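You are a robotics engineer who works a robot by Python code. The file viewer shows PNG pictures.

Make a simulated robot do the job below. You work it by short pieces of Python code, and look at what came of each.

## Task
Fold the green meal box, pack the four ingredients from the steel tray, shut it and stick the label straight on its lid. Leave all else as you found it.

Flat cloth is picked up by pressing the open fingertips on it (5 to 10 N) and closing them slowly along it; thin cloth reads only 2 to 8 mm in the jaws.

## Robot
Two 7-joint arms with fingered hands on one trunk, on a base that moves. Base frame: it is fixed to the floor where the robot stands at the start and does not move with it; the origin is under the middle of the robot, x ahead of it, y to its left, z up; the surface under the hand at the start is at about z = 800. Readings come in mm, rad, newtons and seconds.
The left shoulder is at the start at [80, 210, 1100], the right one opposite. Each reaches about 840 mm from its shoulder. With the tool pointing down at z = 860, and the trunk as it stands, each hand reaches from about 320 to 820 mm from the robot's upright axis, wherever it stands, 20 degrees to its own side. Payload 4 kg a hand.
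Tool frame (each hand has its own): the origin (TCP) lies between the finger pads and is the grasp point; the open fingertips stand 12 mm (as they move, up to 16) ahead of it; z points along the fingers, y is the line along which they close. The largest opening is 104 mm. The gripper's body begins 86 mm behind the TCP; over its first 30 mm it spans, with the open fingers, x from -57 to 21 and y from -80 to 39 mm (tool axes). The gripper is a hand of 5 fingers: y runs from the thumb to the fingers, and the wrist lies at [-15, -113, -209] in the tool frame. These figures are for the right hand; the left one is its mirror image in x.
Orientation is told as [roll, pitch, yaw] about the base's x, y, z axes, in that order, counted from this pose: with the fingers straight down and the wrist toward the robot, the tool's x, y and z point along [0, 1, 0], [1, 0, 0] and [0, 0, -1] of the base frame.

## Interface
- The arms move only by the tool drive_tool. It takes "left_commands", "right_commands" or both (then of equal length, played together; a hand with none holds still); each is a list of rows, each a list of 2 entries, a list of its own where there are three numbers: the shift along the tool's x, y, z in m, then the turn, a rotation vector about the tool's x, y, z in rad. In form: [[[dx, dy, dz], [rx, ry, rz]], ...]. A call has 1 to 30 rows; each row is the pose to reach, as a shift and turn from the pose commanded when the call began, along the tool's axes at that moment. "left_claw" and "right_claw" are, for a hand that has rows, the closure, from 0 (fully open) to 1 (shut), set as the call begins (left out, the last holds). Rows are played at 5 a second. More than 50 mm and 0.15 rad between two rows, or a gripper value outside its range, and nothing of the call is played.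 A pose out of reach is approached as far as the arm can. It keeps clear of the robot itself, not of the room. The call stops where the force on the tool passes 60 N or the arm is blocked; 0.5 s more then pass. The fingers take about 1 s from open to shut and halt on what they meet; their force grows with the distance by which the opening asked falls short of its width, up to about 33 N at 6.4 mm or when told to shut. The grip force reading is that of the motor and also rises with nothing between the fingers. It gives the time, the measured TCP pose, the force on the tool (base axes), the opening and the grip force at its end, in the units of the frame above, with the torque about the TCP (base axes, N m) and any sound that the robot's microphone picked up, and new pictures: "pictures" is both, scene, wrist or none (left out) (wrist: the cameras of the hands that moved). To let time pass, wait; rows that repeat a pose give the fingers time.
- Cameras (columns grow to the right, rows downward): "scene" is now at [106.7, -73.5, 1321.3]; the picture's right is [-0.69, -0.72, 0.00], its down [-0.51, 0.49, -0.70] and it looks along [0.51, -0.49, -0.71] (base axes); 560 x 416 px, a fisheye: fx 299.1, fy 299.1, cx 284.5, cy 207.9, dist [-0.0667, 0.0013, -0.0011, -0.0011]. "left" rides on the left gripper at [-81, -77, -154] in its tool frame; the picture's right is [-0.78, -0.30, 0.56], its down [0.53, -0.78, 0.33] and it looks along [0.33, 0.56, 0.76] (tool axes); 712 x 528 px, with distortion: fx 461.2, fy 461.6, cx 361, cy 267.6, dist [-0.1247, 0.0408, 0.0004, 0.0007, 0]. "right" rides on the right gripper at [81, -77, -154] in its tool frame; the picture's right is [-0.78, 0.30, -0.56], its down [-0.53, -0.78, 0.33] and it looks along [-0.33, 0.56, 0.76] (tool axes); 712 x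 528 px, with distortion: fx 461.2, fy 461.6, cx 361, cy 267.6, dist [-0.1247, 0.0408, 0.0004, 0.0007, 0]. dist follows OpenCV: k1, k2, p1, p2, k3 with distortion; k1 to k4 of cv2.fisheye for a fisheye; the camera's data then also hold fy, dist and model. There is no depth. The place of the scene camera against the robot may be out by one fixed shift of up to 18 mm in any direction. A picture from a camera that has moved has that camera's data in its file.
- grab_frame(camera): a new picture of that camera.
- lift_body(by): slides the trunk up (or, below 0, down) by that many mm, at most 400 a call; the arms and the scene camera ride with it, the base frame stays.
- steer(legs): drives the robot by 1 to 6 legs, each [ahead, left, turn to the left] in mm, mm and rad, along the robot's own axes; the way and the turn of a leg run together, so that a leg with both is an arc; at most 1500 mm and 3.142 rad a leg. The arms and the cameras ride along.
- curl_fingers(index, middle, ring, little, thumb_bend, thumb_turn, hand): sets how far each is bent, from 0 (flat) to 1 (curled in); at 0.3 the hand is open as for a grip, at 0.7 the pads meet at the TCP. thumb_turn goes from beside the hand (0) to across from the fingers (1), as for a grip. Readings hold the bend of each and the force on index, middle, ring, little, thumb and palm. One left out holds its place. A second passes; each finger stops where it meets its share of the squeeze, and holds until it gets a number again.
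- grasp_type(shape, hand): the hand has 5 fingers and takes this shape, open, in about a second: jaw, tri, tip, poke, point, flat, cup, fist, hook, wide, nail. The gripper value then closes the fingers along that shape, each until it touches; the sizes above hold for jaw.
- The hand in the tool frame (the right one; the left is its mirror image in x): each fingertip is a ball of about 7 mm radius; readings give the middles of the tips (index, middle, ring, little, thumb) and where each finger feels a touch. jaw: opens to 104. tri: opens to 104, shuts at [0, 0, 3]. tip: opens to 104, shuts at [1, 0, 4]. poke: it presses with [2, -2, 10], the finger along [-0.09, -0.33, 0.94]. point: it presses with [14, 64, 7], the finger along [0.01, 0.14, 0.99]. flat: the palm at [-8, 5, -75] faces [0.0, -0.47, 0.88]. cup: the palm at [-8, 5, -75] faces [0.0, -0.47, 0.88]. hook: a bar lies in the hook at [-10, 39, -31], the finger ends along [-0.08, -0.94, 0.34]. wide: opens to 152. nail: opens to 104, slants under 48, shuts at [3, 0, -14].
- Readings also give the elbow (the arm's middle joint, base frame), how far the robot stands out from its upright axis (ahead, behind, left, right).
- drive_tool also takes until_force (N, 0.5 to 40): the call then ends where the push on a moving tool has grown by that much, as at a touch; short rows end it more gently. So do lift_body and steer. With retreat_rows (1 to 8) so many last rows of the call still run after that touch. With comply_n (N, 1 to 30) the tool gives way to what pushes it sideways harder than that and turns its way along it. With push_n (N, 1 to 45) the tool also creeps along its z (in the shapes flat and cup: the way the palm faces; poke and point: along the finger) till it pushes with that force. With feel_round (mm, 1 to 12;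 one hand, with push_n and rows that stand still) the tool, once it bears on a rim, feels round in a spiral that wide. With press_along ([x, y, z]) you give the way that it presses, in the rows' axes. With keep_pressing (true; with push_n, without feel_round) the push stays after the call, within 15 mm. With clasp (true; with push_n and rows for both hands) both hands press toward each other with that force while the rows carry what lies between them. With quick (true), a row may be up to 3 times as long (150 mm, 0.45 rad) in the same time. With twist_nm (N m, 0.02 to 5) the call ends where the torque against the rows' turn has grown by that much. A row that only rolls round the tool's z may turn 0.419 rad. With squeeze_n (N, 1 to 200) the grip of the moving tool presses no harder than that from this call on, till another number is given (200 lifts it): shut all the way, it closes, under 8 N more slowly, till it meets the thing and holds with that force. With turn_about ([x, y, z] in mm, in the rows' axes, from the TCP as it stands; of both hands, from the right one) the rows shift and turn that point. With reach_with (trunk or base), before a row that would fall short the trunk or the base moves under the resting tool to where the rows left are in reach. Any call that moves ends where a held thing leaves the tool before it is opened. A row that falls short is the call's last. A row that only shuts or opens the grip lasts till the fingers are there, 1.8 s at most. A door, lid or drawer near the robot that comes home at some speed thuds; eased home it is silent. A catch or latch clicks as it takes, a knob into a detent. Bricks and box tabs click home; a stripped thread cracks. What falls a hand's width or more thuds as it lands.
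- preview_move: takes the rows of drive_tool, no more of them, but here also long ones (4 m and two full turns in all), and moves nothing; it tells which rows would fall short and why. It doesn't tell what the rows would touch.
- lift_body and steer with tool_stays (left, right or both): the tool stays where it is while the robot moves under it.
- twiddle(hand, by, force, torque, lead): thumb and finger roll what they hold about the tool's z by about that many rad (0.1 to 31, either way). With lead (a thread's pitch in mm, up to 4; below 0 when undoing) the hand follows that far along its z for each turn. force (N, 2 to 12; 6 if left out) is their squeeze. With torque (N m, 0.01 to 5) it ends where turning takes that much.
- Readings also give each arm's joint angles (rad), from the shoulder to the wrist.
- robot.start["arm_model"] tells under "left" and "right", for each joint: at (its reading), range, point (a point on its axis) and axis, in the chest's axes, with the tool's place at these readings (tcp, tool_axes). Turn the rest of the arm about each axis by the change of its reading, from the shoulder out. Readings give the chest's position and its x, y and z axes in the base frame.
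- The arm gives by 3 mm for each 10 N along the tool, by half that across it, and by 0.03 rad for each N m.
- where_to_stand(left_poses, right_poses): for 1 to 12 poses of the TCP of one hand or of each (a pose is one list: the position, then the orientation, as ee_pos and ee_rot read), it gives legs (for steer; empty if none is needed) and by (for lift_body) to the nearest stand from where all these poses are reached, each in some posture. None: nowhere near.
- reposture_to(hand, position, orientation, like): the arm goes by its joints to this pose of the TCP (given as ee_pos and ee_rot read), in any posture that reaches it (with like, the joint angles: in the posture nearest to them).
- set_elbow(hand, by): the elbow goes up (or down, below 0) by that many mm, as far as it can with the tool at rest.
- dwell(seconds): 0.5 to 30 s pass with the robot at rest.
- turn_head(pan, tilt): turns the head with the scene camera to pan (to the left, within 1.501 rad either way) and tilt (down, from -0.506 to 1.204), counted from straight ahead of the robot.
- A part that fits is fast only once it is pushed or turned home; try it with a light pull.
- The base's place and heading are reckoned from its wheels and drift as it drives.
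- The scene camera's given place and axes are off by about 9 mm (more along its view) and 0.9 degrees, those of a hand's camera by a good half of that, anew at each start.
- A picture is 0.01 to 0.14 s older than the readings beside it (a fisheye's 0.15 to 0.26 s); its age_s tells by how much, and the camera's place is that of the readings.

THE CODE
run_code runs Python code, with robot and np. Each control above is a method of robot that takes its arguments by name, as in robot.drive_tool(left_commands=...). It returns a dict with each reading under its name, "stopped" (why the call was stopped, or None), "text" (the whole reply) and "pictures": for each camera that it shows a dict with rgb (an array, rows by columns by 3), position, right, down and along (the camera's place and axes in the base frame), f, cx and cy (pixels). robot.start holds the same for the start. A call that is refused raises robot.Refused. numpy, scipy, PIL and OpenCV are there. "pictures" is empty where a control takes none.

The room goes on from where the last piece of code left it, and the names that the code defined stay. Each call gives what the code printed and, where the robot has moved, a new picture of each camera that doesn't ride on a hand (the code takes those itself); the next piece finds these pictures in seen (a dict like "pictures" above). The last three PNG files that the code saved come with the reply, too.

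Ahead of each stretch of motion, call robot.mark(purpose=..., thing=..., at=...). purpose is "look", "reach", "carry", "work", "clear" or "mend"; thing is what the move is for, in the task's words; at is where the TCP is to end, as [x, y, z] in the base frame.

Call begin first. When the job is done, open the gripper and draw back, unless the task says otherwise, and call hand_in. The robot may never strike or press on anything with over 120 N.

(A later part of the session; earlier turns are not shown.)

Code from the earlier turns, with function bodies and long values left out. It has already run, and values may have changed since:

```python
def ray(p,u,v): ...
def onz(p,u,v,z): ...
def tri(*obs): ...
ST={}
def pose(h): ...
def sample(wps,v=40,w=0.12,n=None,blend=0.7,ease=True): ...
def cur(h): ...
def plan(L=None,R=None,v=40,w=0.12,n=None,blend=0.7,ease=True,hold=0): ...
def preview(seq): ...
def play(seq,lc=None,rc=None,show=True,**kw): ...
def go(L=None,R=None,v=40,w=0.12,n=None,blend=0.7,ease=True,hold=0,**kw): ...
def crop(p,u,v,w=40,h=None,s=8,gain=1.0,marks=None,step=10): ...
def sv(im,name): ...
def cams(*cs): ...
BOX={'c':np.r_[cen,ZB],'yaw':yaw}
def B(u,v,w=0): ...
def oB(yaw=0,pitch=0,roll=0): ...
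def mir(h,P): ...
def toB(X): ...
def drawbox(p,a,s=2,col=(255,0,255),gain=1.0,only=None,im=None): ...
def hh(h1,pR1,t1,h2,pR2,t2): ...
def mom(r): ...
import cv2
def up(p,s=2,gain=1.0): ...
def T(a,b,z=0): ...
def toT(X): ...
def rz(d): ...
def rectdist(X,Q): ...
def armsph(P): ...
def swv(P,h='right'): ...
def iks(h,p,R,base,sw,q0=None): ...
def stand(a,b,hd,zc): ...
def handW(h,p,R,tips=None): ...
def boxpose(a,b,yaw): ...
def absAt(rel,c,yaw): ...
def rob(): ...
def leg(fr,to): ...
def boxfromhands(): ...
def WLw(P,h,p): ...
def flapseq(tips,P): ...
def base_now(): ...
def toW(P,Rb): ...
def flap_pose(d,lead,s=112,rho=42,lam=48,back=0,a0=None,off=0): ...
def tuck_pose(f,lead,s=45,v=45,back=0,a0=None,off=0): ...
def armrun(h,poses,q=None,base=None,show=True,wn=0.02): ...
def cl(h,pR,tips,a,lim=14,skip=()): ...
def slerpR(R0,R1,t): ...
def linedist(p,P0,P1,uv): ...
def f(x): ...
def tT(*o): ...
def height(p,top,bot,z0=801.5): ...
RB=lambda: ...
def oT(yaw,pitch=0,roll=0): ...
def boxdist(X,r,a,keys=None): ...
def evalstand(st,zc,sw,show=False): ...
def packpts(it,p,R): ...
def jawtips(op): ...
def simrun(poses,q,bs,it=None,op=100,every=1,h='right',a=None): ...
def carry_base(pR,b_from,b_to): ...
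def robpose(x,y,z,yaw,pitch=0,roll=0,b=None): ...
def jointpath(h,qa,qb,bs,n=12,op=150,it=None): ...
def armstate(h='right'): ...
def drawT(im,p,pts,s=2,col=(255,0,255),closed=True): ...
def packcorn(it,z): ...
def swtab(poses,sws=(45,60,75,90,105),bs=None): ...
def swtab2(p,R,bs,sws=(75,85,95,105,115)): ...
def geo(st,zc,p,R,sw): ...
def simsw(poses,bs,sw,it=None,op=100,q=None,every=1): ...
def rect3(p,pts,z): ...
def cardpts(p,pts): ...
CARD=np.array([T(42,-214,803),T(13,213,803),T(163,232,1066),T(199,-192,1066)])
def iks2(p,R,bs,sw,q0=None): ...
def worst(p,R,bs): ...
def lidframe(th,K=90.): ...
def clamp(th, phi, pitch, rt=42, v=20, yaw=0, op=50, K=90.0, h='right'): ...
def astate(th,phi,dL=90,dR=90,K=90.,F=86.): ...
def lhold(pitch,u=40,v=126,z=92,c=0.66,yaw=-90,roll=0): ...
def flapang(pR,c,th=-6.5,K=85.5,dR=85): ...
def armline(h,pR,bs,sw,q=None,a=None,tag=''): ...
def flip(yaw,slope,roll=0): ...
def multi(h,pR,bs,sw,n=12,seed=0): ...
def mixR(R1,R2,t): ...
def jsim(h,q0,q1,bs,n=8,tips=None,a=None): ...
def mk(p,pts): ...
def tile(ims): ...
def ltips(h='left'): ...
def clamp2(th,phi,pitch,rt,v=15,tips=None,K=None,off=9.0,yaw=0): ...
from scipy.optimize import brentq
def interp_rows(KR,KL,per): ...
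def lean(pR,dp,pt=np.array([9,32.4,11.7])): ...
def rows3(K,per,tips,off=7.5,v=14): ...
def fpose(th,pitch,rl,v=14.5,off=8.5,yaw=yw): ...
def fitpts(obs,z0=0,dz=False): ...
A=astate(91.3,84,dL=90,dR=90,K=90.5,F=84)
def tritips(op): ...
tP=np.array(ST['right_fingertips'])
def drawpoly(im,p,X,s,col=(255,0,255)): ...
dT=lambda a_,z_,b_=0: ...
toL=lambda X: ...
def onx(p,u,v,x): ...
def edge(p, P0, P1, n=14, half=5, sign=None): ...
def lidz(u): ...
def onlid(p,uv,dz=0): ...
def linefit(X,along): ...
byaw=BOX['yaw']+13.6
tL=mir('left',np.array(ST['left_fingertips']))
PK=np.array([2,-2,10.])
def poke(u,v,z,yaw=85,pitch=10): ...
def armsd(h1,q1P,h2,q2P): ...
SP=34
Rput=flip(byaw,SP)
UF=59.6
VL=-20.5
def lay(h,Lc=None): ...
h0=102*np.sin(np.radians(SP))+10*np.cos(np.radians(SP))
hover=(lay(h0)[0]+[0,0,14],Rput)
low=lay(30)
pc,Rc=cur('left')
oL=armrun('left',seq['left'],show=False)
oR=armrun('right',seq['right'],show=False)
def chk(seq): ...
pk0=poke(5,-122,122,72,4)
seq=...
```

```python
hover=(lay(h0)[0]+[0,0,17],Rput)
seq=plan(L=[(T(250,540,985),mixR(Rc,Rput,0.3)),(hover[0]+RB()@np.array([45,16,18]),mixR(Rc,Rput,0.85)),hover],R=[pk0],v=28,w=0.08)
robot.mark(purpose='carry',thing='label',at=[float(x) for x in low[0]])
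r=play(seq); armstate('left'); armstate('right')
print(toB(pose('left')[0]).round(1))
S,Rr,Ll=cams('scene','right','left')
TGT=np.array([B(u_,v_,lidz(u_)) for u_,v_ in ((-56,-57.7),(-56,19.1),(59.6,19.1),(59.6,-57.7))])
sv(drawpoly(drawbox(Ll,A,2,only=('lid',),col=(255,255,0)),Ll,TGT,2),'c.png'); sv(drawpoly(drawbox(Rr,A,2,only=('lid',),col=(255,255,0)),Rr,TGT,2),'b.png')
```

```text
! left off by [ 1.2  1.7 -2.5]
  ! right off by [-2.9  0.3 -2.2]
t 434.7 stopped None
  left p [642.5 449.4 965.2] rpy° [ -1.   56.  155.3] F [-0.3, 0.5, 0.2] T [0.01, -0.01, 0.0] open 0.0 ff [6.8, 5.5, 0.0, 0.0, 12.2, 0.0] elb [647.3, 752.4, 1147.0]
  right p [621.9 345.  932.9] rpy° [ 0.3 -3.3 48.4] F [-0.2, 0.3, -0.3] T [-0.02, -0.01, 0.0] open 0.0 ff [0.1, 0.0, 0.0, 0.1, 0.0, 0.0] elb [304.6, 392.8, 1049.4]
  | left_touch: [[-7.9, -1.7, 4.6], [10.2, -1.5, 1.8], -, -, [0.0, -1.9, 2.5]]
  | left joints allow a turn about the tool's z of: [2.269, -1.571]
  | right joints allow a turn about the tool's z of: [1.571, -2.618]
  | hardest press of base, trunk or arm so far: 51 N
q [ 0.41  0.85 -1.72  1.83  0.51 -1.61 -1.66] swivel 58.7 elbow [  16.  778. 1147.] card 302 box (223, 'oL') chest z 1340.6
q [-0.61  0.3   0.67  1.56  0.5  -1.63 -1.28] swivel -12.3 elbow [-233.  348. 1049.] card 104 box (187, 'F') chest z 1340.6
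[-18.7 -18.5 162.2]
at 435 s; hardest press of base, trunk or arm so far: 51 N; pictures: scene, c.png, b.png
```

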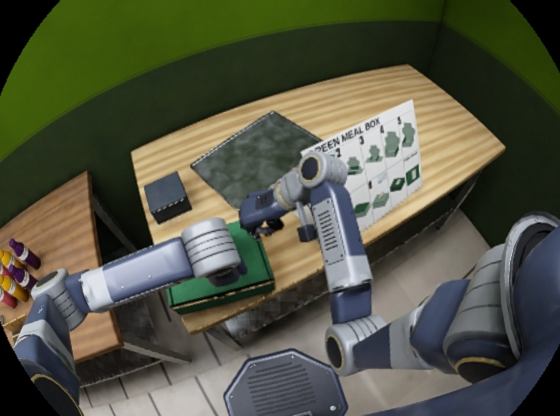

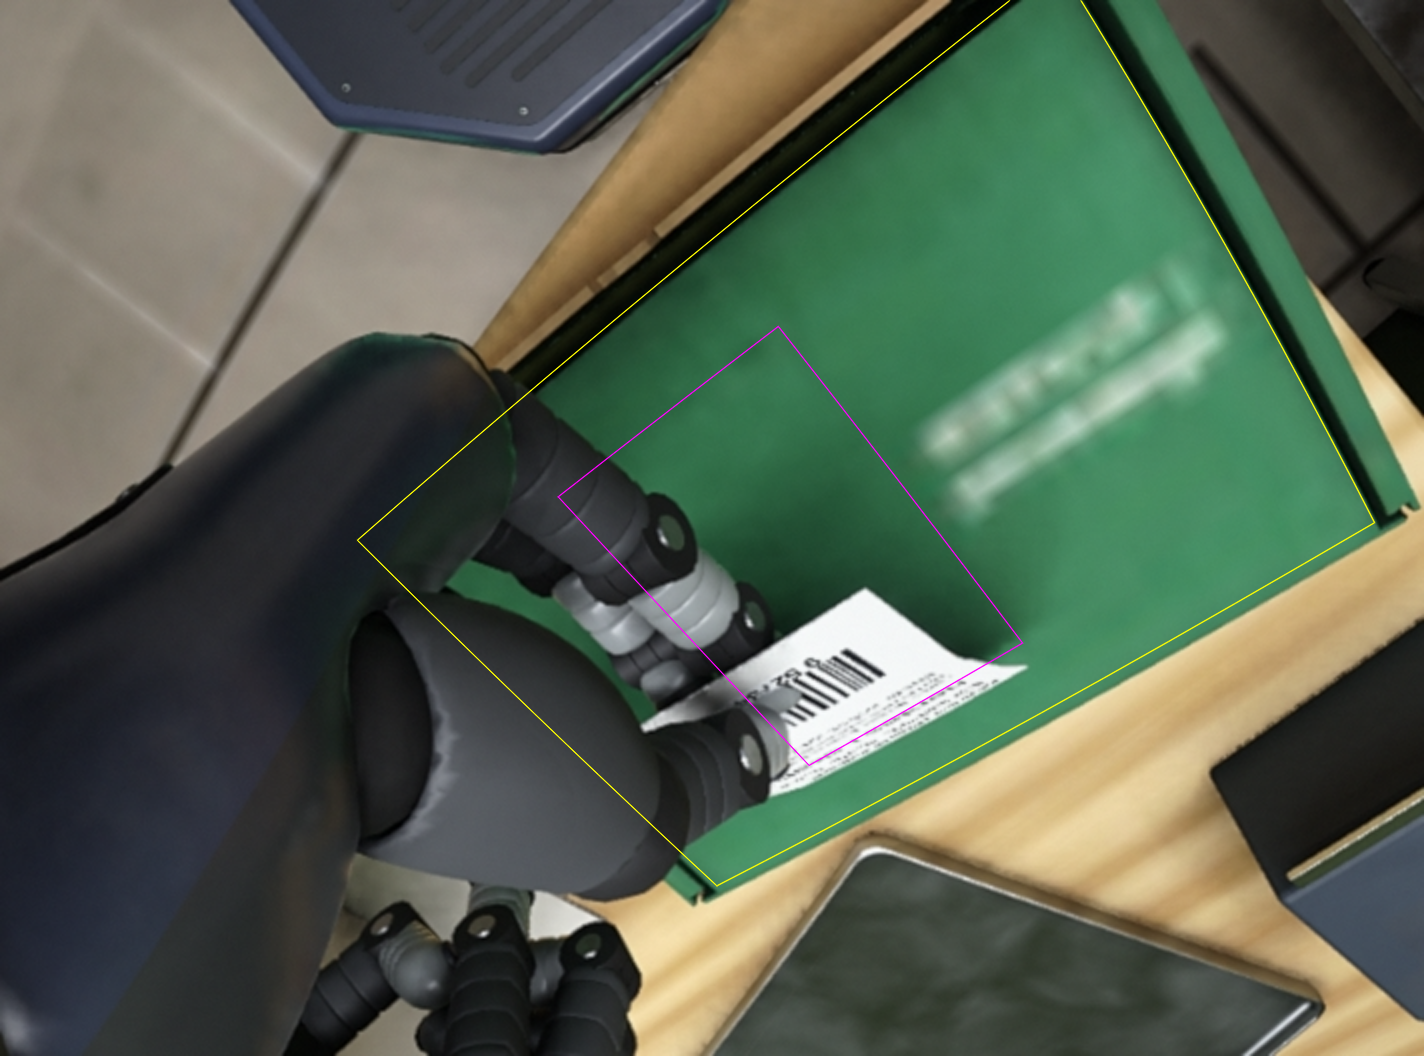

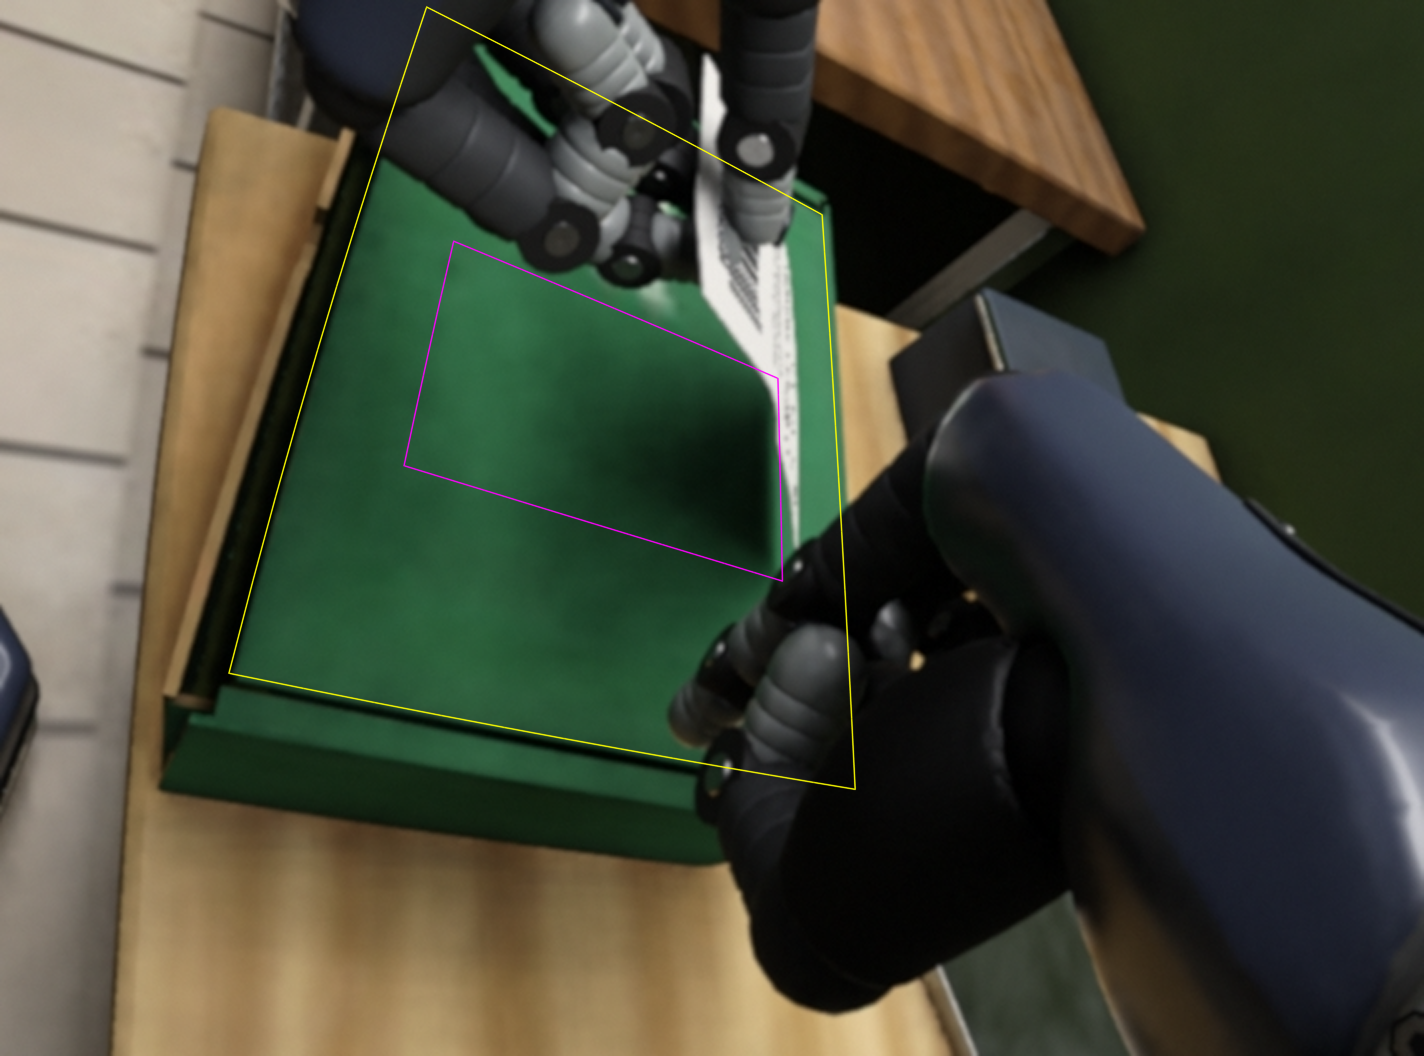

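```python
def plane(p,uv):
    D=np.array([ray(p,*x) for x in uv]); n=np.linalg.svd(D)[2][-1]; return n,n@np.array(p['position']),np.abs(D@n).max()*461
def line3(o1,o2,v0):
    (n1,c1,e1),(n2,c2,e2)=plane(*o1),plane(*o2); d=np.cross(n1,n2); d/=np.linalg.norm(d); db=d@RB(); db*=np.sign(db[1])
    ey=RB()[:,1]; X=np.linalg.solve(np.array([n1,n2,ey]),[c1,c2,ey@BOX['c']+v0])
    return 'yaw',round(-np.degrees(np.arctan2(db[0],db[1])),2),'left-up',round(np.degrees(np.arcsin(db[2])),2),toB(X).round(1),round(e1,1),round(e2,1)
Rr,Ll=cams('right','left')
fL=edge(Ll,(505,337.5),(392,394),half=3,sign=None); fR=edge(Rr,(396,135),(399.5,262),half=3)
bL=edge(Ll,(680,272),(370,441),half=4); bR=edge(Rr,(416,120),(422.5,225),half=3)
print('far edge',line3((Ll,fL),(Rr,fR),-19)); print('lid back',line3((Ll,bL),(Rr,bR),-19))
nL=edge(Ll,(428,297.5),(335,354),half=3); nR=edge(Rr,(350.5,35),(349,140),half=3); print('near edge',line3((Ll,nL),(Rr,nR),-19))
print('lid back on lid: L',linefit(np.array([onlid(Ll,x) for x in bL]),1),'R',linefit(np.array([onlid(Rr,x) for x in bR]),1))
i1=up(Ll,2);i2=up(Rr,2)
for im,E_ in ((i1,(fL,bL,nL)),(i2,(fR,bR,nR))):
    for uv in E_:
        for x in uv: cv2.circle(im,(int(x[0]*2+.5),int(x[1]*2+.5)),2,(255,0,255),-1)
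sv(np.hstack([i1[450:1000,600:1400],i2[30:580,600:950]]),'a.png')
X,e=tri((Ll,433,294),(Rr,354,27)); print('near-left corner',toB(X).round(1),e)
```

```text
far edge ('yaw', np.float64(-25.79), 'left-up', np.float64(-27.54), array([ 63.7, -19. ,  87.1]), np.float64(0.7), np.float64(1.4))
lid back ('yaw', np.float64(7.27), 'left-up', np.float64(8.6), array([108.7, -19. ,  60.1]), np.float64(0.2), np.float64(2.3))
near edge ('yaw', np.float64(-8.27), 'left-up', np.float64(-13.9), array([-27.7, -19. , 167.4]), np.float64(0.5), np.float64(1.9))
lid back on lid: L (np.float64(-0.07), np.float64(89.3), np.float64(0.09)) R (np.float64(-0.76), np.float64(87.7), np.float64(0.72))
near-left corner [-28.5  18.4 170.7] [0.12857034217736604, 0.1285703421774619]
at 435 s; hardest press of base, trunk or arm so far: 51 N; pictures: a.png
```

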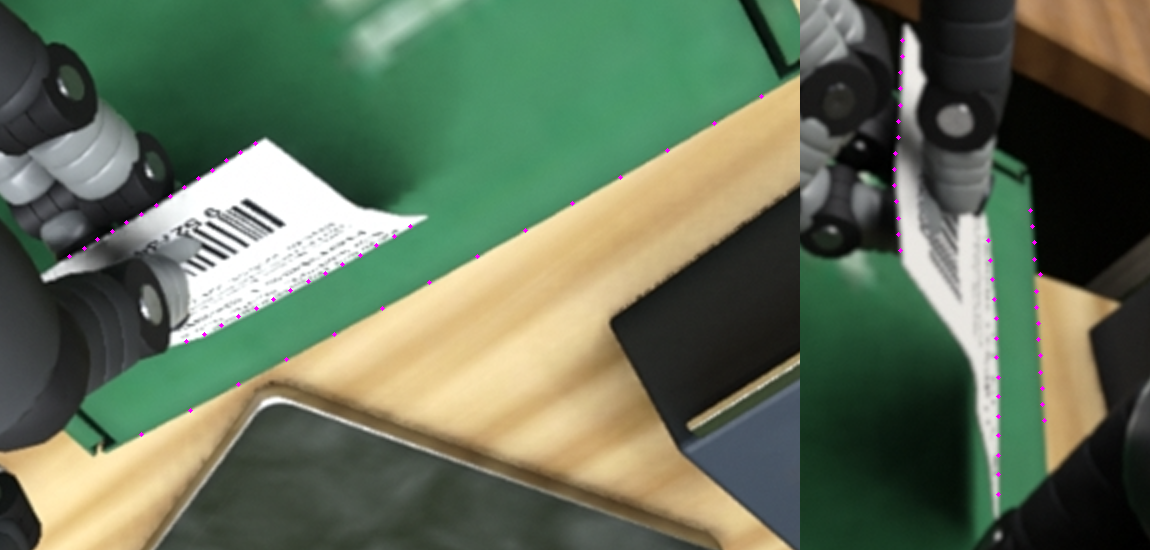

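```python
sv(np.hstack([crop(Ll,505,333,20,20,12,1.0),crop(Rr,385,210,30,80,3,1.2,step=20)]),'a.png')
NL=tri((Ll,433,294),(Rr,354,27))[0]
o=np.array(Ll['position']); d=ray(Ll,514.5,333.2)
for Lc in (113.5,114.5,115.5):
    t=brentq(lambda t:np.linalg.norm(o+d*t-NL)-Lc,200,400); FLc=o+d*t; e=toB(FLc)-toB(NL); print(Lc,toB(FLc).round(1),'left edge yaw',np.degrees(np.arctan2(e[1],e[0])).round(2))
o2=np.array(Rr['position']); d2=ray(Rr,351,146)
t=brentq(lambda t:np.linalg.norm(o2+d2*t-NL)-76.3,100,200); NR=o2+d2*t; print('near-right',toB(NR).round(1))
print(toB(o).round(0),toB(o2).round(0))
for z in (92,95,98): print(z,'far edge yaw if level: L',linefit(np.array([toB(onz(Ll,*x,803+z)) for x in fL]),1),'R',linefit(np.array([toB(onz(Rr,*x,803+z)) for x in fR[2:]]),1))
pl,Rl=pose('left'); print('tool x in box',(Rl[:,0]@RB()).round(3),'z',(Rl[:,2]@RB()).round(3))
lL=edge(Ll,(545,8),(685,250),half=3,sign=None); print('lid left by L',linefit(np.array([onlid(Ll,x) for x in lL]),0)); fr=edge(Ll,(490,5),(280,178),half=4); print('lid front by L',linefit(np.array([onlid(Ll,x) for x in fr]),1))
```

```text
113.5 [57.6 19.1 96.7] left edge yaw 0.45
114.5 [58.2 18.9 95.9] left edge yaw 0.35
115.5 [58.8 18.8 95.1] left edge yaw 0.25
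near-right [-28.9 -57.9 172.2]
[-100.   57.  307.] [ -98. -178.  281.]
92 far edge yaw if level: L (np.float64(-2.52), np.float64(60.8), np.float64(0.26)) R (np.float64(-0.68), np.float64(59.8), np.float64(0.4))
95 far edge yaw if level: L (np.float64(-2.52), np.float64(58.5), np.float64(0.26)) R (np.float64(-0.68), np.float64(57.3), np.float64(0.39))
98 far edge yaw if level: L (np.float64(-2.52), np.float64(56.2), np.float64(0.25)) R (np.float64(-0.68), np.float64(54.8), np.float64(0.39))
tool x in box [-0.   -1.   -0.01] z [ 0.83  0.   -0.56]
lid left by L (np.float64(0.12), np.float64(116.9), np.float64(0.04))
lid front by L (np.float64(0.44), np.float64(-84.7), np.float64(1.17))
at 435 s; hardest press of base, trunk or arm so far: 51 N; pictures: a.png
```

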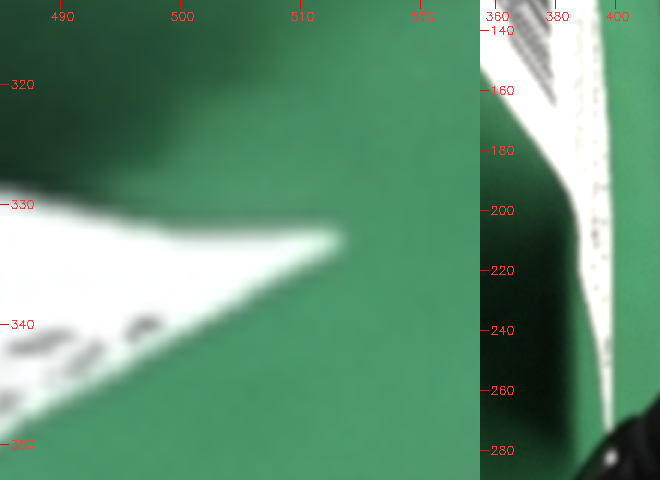

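```python
def layc(h):
    Lc=101.8-0.6*(66.5-h)/36.5
    return (B(59.2-np.sqrt(Lc**2-h**2),VL,82.4+h+2.5),Rput)
Ls=[(layc(66.5)[0]+[0,0,z],Rput) for z in (8,3.5,0)]+[layc(h) for h in (62,56,50,44,38,33,30)]
pk1=poke(47,-22,101,84,8)
Rs=[cur('right')]*2+sample([cur('right'),poke(38,-70,112,80,7),pk1],n=8)
seq={'left':Ls,'right':Rs}
oL=armrun('left',Ls,show=False); oR=armrun('right',Rs,show=False)
for l,r_,ol,or_ in zip(Ls,Rs,oL,oR):
    X2,r2=handW('right',*r_,tP); Xa,ra=armsph(or_[1]); far=B(59,-20,max(83,toB(l[0])[2]-69))
    lab=np.array([l[0]+(far-l[0])*t+RB()@np.array([0,y,0]) for t in np.linspace(0,1,8) for y in (-38,-19,0,19,38)])
    print(toB(l[0]).round(1),toB(r_[0]).round(0),hh('left',l,tL,'right',r_,tP),'lab-R',round((np.linalg.norm(lab[:,None]-X2[None],axis=-1)-r2).min()),'arms',armsd('l',ol[1],'r',or_[1]),'card',round((rectdist(Xa,CARD)-ra).min()),round((rectdist(X2,CARD)-r2).min()))
preview(seq)
```

```text
[-17.9 -20.5 159.4] [   7. -121.  132.] (52.8, 'M1.0', 'I0.4') lab-R 30 arms 108 card 102 87
[-17.9 -20.5 154.9] [   7. -121.  132.] (53.3, 'M1.0', 'I0.4') lab-R 32 arms 106 card 102 87
[-17.9 -20.5 151.4] [  12. -115.  131.] (49.7, 'M1.0', 'I0.4') lab-R 28 arms 101 card 96 84
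[-21.4 -20.5 146.9] [  20. -101.  128.] (46.5, 'M1.0', 'I0.5') lab-R 23 arms 92 card 84 75
[-25.6 -20.5 140.9] [ 28. -88. 126.] (47.3, 'T1.0', 'I0.4') lab-R 20 arms 82 card 74 68
[-29.2 -20.5 134.9] [ 35. -74. 123.] (49.2, 'T1.0', 'I0.5') lab-R 16 arms 72 card 68 64
[-32.2 -20.5 128.9] [ 41. -60. 120.] (53.0, 'T0.9', 'I0.4') lab-R 14 arms 62 card 64 62
[-34.7 -20.5 122.9] [ 45. -45. 116.] (56.6, 'wrist', 'cam') lab-R 15 arms 53 card 65 63
[-36.5 -20.5 117.9] [ 48. -29. 113.] (50.4, 'wrist', 'cam') lab-R 15 arms 43 card 69 67
[-37.5 -20.5 114.9] [ 49. -22. 111.] (48.0, 'wrist', 'cam') lab-R 13 arms 38 card 72 70
every row is in reach
left fingertips at the last pose, as now bent (base frame): [[629.0, 463.0, 911.0], [621.0, 447.0, 910.0], [566.0, 455.0, 954.0], [559.0, 445.0, 958.0], [630.0, 454.0, 920.0]]
right fingertips at the last pose, as now bent (base frame): [[699.0, 422.0, 909.0], [705.0, 407.0, 958.0], [717.0, 395.0, 966.0], [726.0, 387.0, 971.0], [693.0, 416.0, 952.0]]
at 435 s; hardest press of base, trunk or arm so far: 51 N; pictures: scene
```

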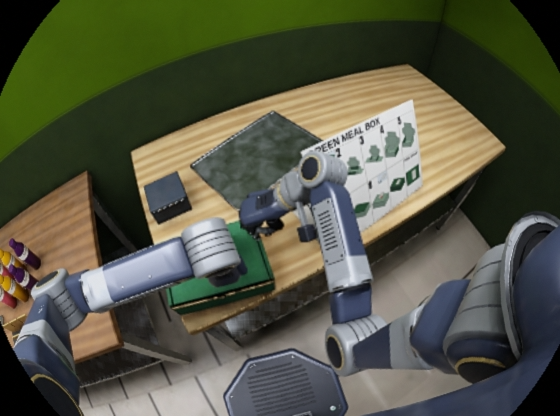

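```python
pk1=poke(47,-25,102,84,10)
Rs=[cur('right')]*2+sample([cur('right'),poke(36,-68,113,80,7),pk1],n=8)
r=play({'left':Ls,'right':Rs})
print(toB(pose('left')[0]).round(1),toB(pose('right')[0]+pose('right')[1]@PK).round(1)); armstate('right')
S,Rr,Ll=cams('scene','right','left')
sv(drawpoly(up(Ll,2),Ll,TGT,2),'c.png'); sv(drawpoly(up(Rr,2),Rr,TGT,2),'b.png')
```

```text
! right off by [-3.2  1.2 -2.1]
t 437.3 stopped None
  left p [623.8 455.8 916.1] rpy° [ -1.   55.8 155.5] F [0.2, -0.1, 0.2] T [-0.01, -0.01, 0.0] open 0.0 ff [6.8, 5.5, 0.0, 0.0, 12.3, 0.0] elb [631.7, 763.9, 1132.1]
  right p [698.7 417.3 913.1] rpy° [ 0.5 -9.7 60.2] F [-0.8, 0.5, -0.8] T [0.04, 0.01, -0.01] open 0.0 ff [0.0, 0.0, 0.0, 0.0, 0.0, 0.0] elb [363.6, 400.9, 1070.4]
  | left_touch: [[-8.0, -2.1, 3.1], [9.8, -1.4, 2.4], -, -, [0.3, -1.8, 3.3]]
  | left joints allow a turn about the tool's z of: [0.524, -1.396]
  | right joints allow a turn about the tool's z of: [1.222, -1.571]
  | hardest press of base, trunk or arm so far: 51 N
[-38.4 -20.1 113.1] [ 43.5 -25.2  99.9]
q [-0.6   0.52  0.58  1.16  0.53 -1.5  -1.45] swivel -18.2 elbow [-178.  370. 1070.] card 68 box (154, 'oR') chest z 1340.6
at 437 s; hardest press of base, trunk or arm so far: 51 N; pictures: scene, c.png, b.png
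```

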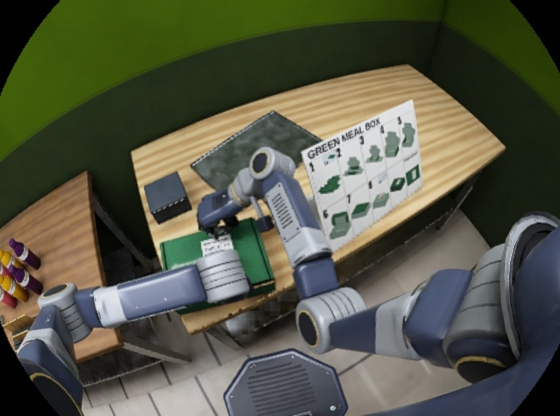

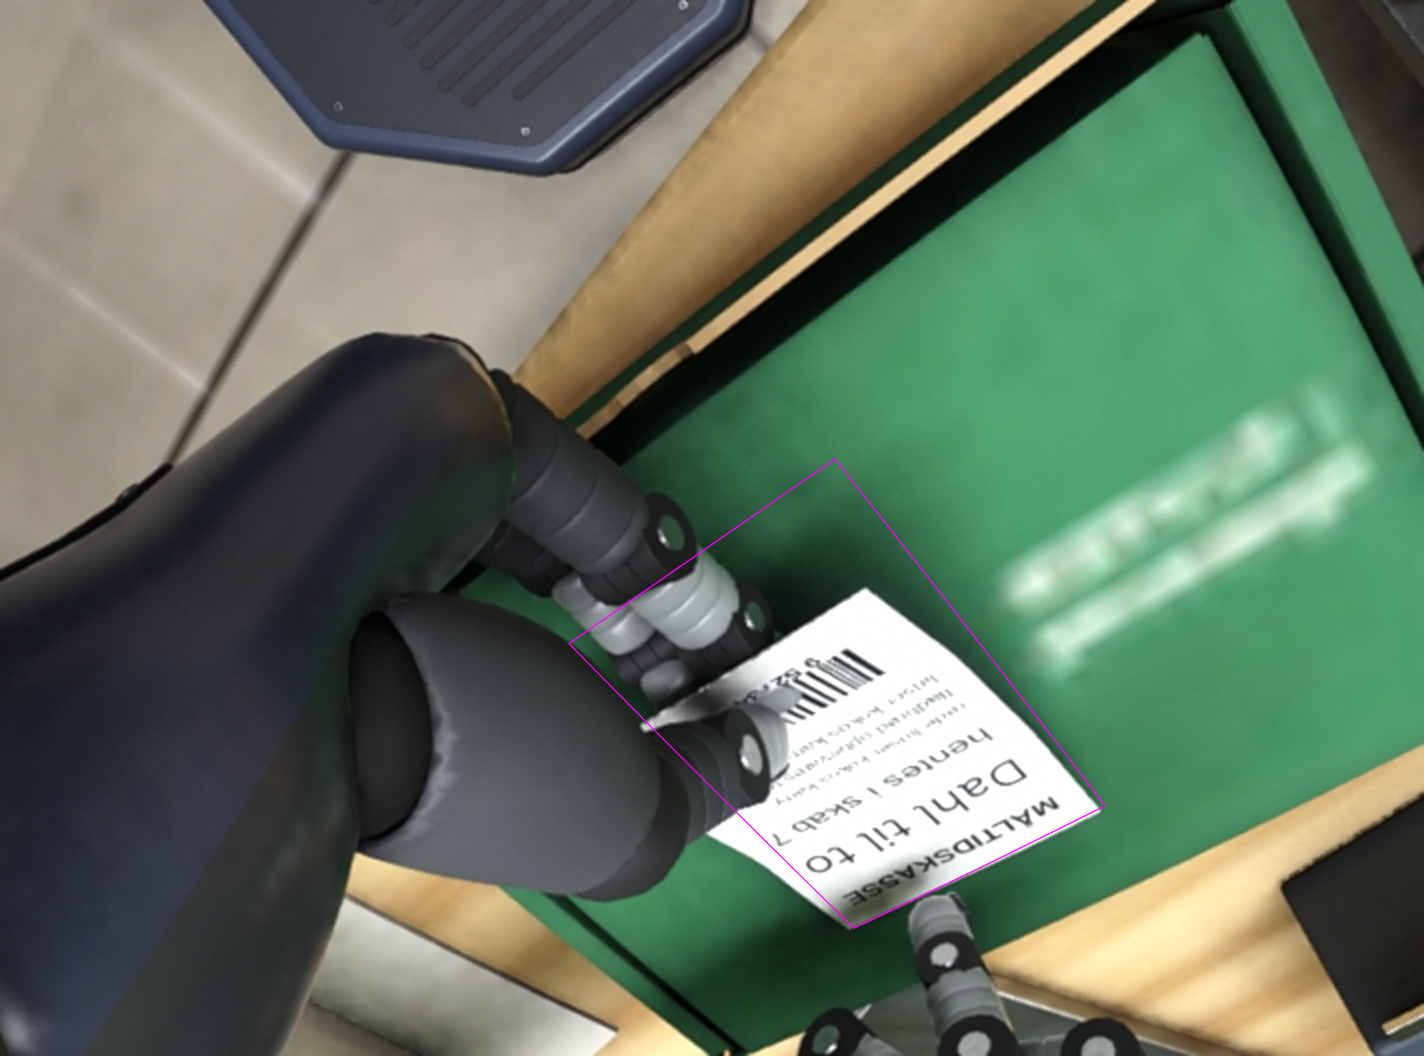

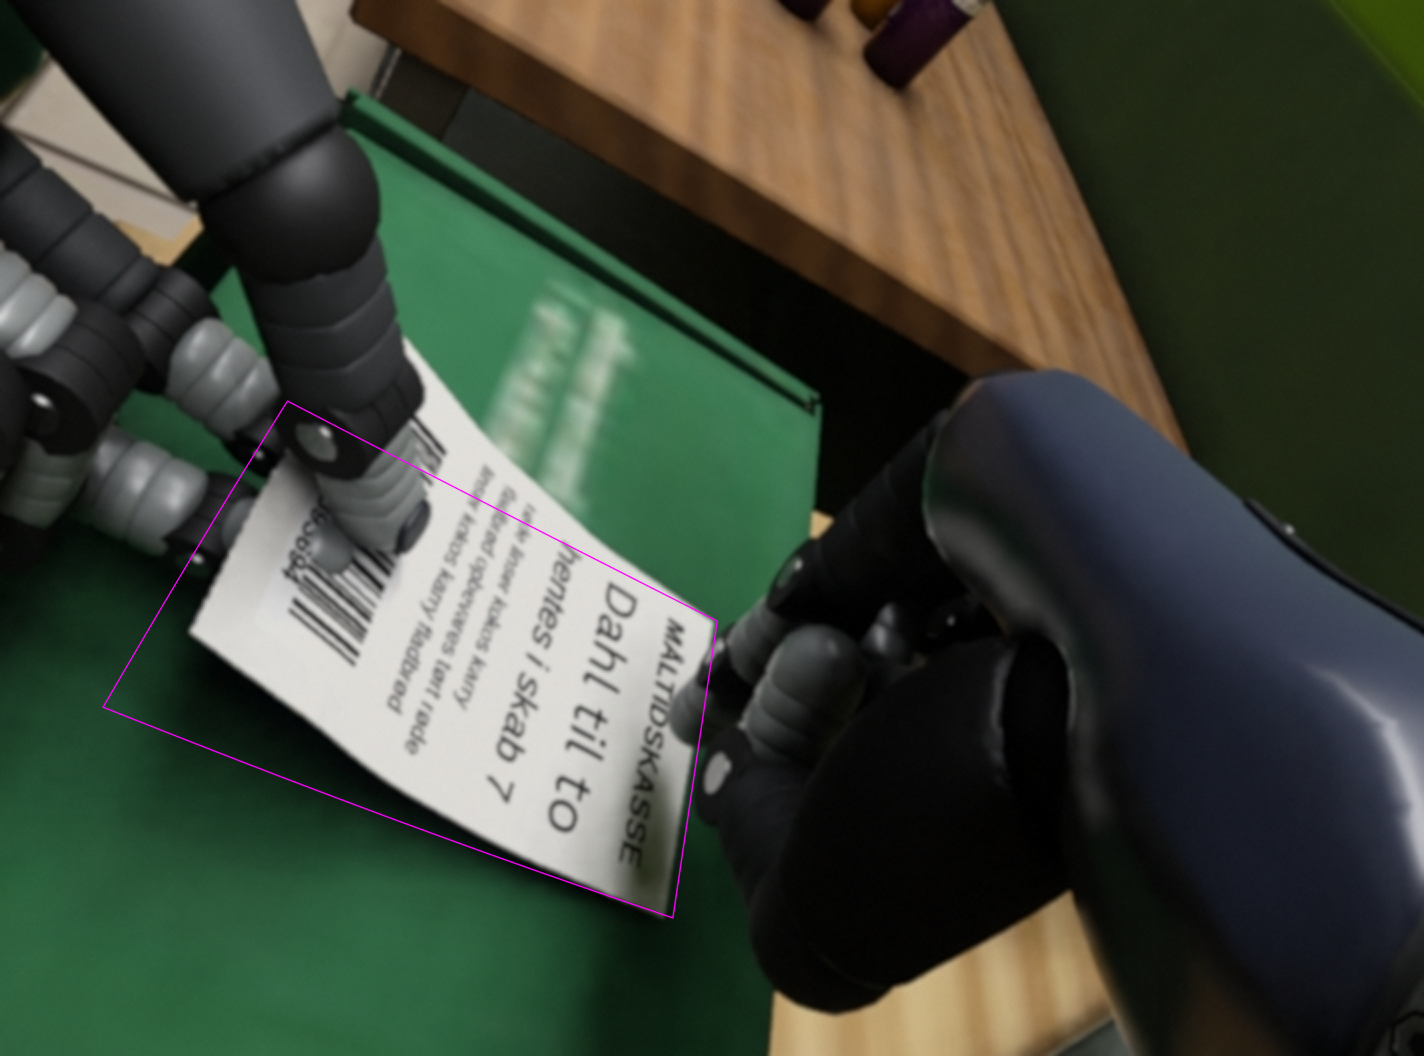

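```python
robot.mark(purpose='work',thing='label',at=[float(x) for x in poke(47,-22,82,84,10)[0]])
r=go(R=[poke(50,-22.5,90,84,10),poke(50,-22,80,84,10)],v=4,ease=False,until_force=8)
print(toB(pose('right')[0]+pose('right')[1]@PK).round(1), ST['left_force'])
Rr,Ll=cams('right','left')
sv(drawpoly(up(Ll,2),Ll,TGT,2)[400:1056,500:1300],'c.png'); sv(drawpoly(up(Rr,2),Rr,TGT,2)[250:1000,50:900],'b.png')
```

```text
! right off by [-2.2  1.8  1.7]
t 438.8 stopped None
  right p [703.6 419.5 894.9] rpy° [ 0.5 -9.9 60.2] F [-0.7, 0.9, 6.9] T [0.04, 0.05, -0.01] open 0.0 ff [7.5, 0.0, 0.0, 0.0, 0.1, 0.0] elb [365.3, 398.9, 1072.2]
  | left_touch: [[-8.5, -2.0, 3.7], [10.4, -2.3, 2.7], -, -, [-0.2, -2.4, 3.3]]
  | right_touch: [[4.7, 3.0, 10.3], -, -, -, -]
  | right joints allow a turn about the tool's z of: [1.222, -1.222]
  | hardest press of base, trunk or arm so far: 51 N
[ 47.2 -21.2  81.7] [1.4, -0.7, -1.3]
at 439 s; hardest press of base, trunk or arm so far: 51 N; pictures: scene, c.png, b.png
```

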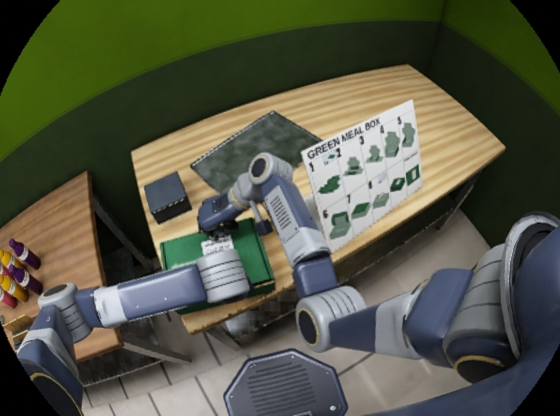

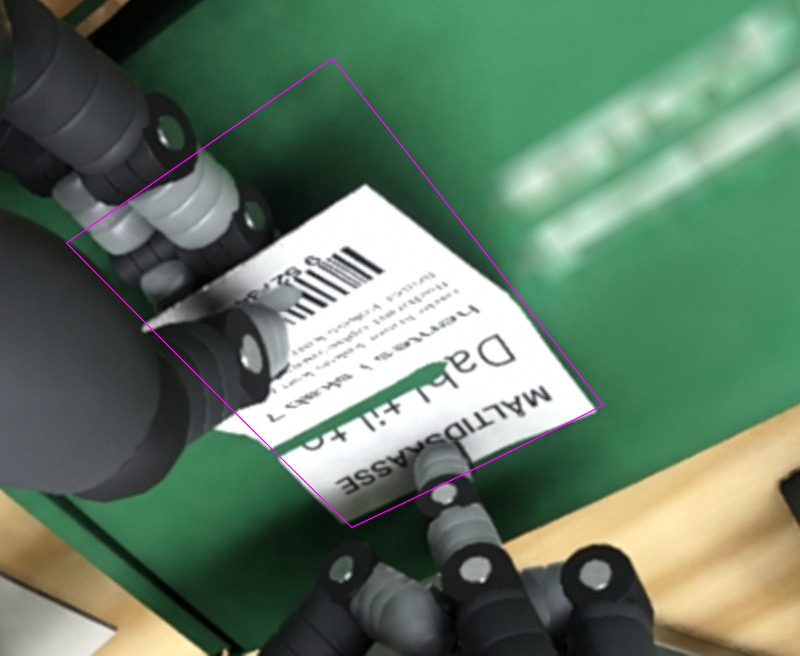

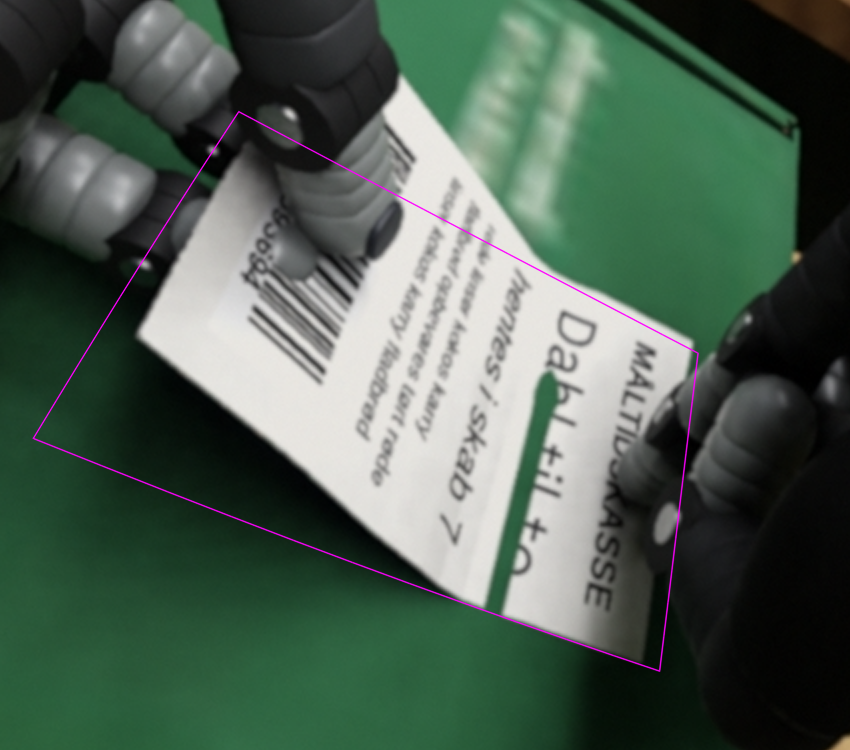

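```python
pc,Rc=cur('left'); dB=lambda u,v,z: RB()@np.array([u,v,z],float)
s=[(pc+dB(1,0,1.5),Rc),(pc+dB(1.5,0,3.5),Rc),(pc+dB(1.5,0,4.5),Rc),(pc+dB(1,0,5),Rc)]+sample([(pc+dB(1,0,5),Rc),(pc+dB(-24,0,11),Rc),(pc+dB(-38,4,26),Rc)],v=10)
print([cl('left',p,tritips(14),A,8) for p in s[2:]])
robot.mark(purpose='clear',thing='label',at=[float(x) for x in s[-1][0]])
r=play({'left':s},lc=0.86)
print(ST['right_force'])
Rr,Ll=cams('right','left')
sv(drawpoly(up(Ll,2),Ll,TGT,2)[400:1056,600:1400],'c.png'); sv(drawpoly(up(Rr,2),Rr,TGT,2)[250:1000,50:900],'b.png')
```

```text
[{'lid': (6.8, 'M0.6')}, {'lid': (7.3, 'M0.6')}, {}, {}, {}, {}, {}, {}]
  ! left off by [-0.8  0.7 -3. ]
t 441.4 stopped None
  left p [590.6 474.8 940.9] rpy° [ -1.1  55.8 155.5] F [-0.1, -0.1, -0.7] T [0.02, 0.02, 0.0] open 13.2 ff [0.3, 0.0, 0.0, 0.0, 0.0, 0.1] elb [629.7, 764.1, 1130.0]
  | left_touch: [[-8.9, 8.3, 3.6], -, -, -, -]
  | right_touch: [[4.1, 4.9, 11.5], -, -, -, -]
  | left joints allow a turn about the tool's z of: [0.698, -1.222]
  | hardest press of base, trunk or arm so far: 51 N
[-1.1, -0.9, 8.6]
at 442 s; hardest press of base, trunk or arm so far: 51 N; pictures: scene, c.png, b.png
```

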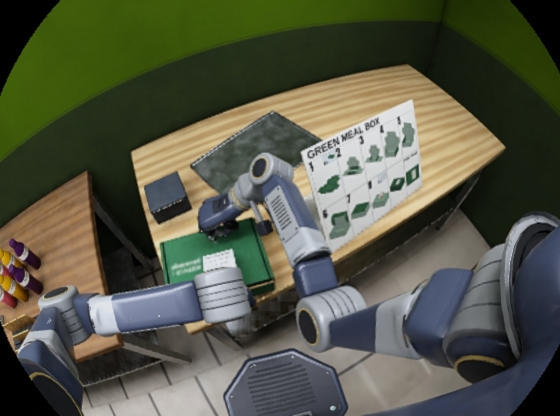

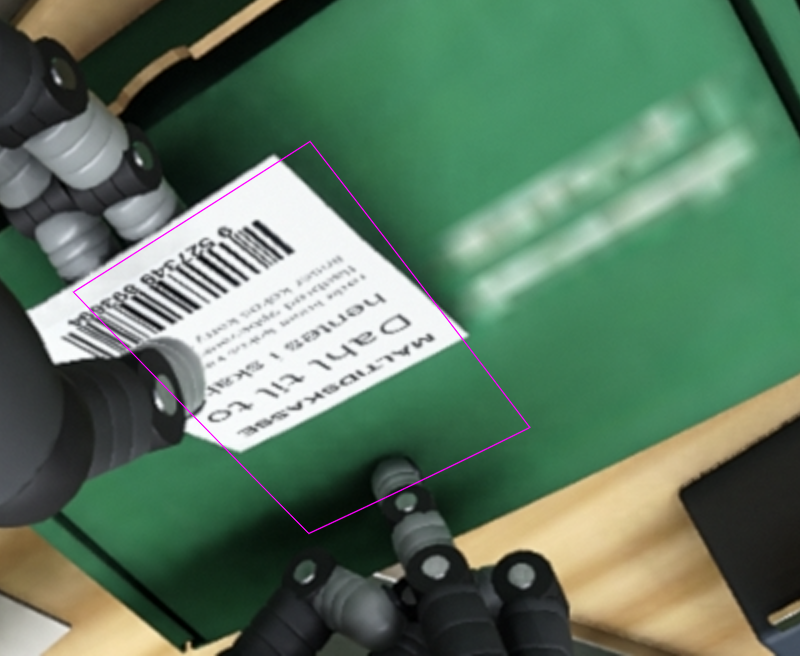

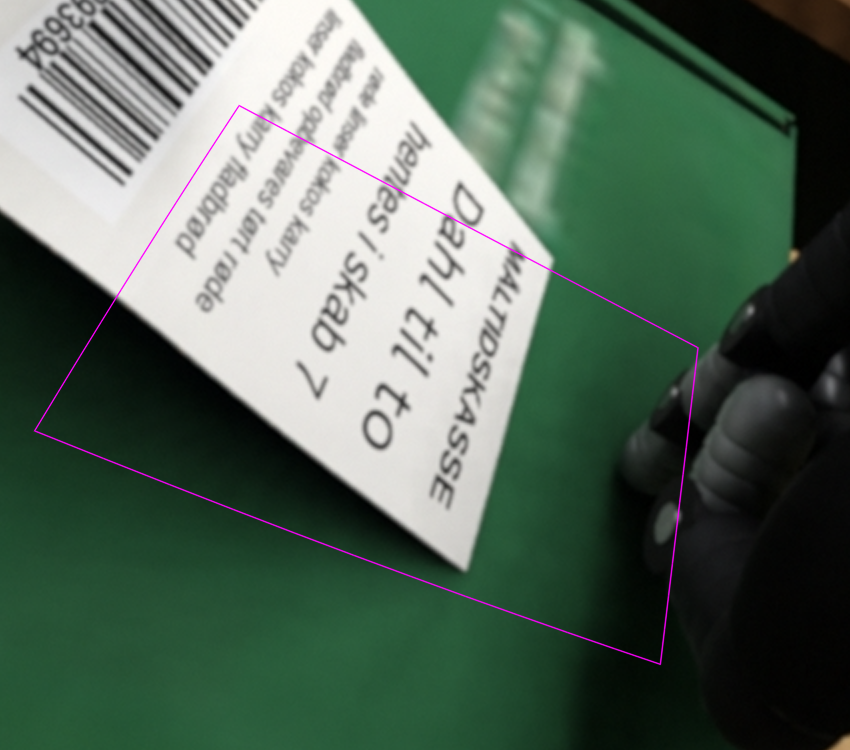

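```python
S,Rr,Ll=cams('scene','right','left'); LO,RO=Ll,Rr
sv(crop(Ll,420,350,130,95,5,0.95,step=20),'c.png'); sv(up(Rr,1.6),'b.png')
print(ST['left_fingertips'], toB(pose('left')[0]).round(1))
FLc,e=tri((Ll,(600+467)/2,(400+336)/2),(Rr,(50+554)/2,(250+260)/2)); print('far-left',toB(FLc).round(1),e)
FRc,e=tri((Ll,(600+241)/2,(400+452)/2),(Rr,(50+466)/2,(250+572)/2)); print('far-right',toB(FRc).round(1),e)
```

```text
[[-8.9, 14.2, 3.5], [8.9, 14.7, 4.4], [25.1, -7.3, -55.4], [36.7, -8.2, -61.4], [-0.4, -14.5, 3.5]] [-76.5 -16.1 137.9]
far-left [17.7 21.  83.4] [0.08126037927938713, 0.08126037927955705]
far-right [ 16.6 -53.7  83.3] [0.449537431029542, 0.4495374310296]
at 442 s; hardest press of base, trunk or arm so far: 51 N; pictures: c.png, b.png
```

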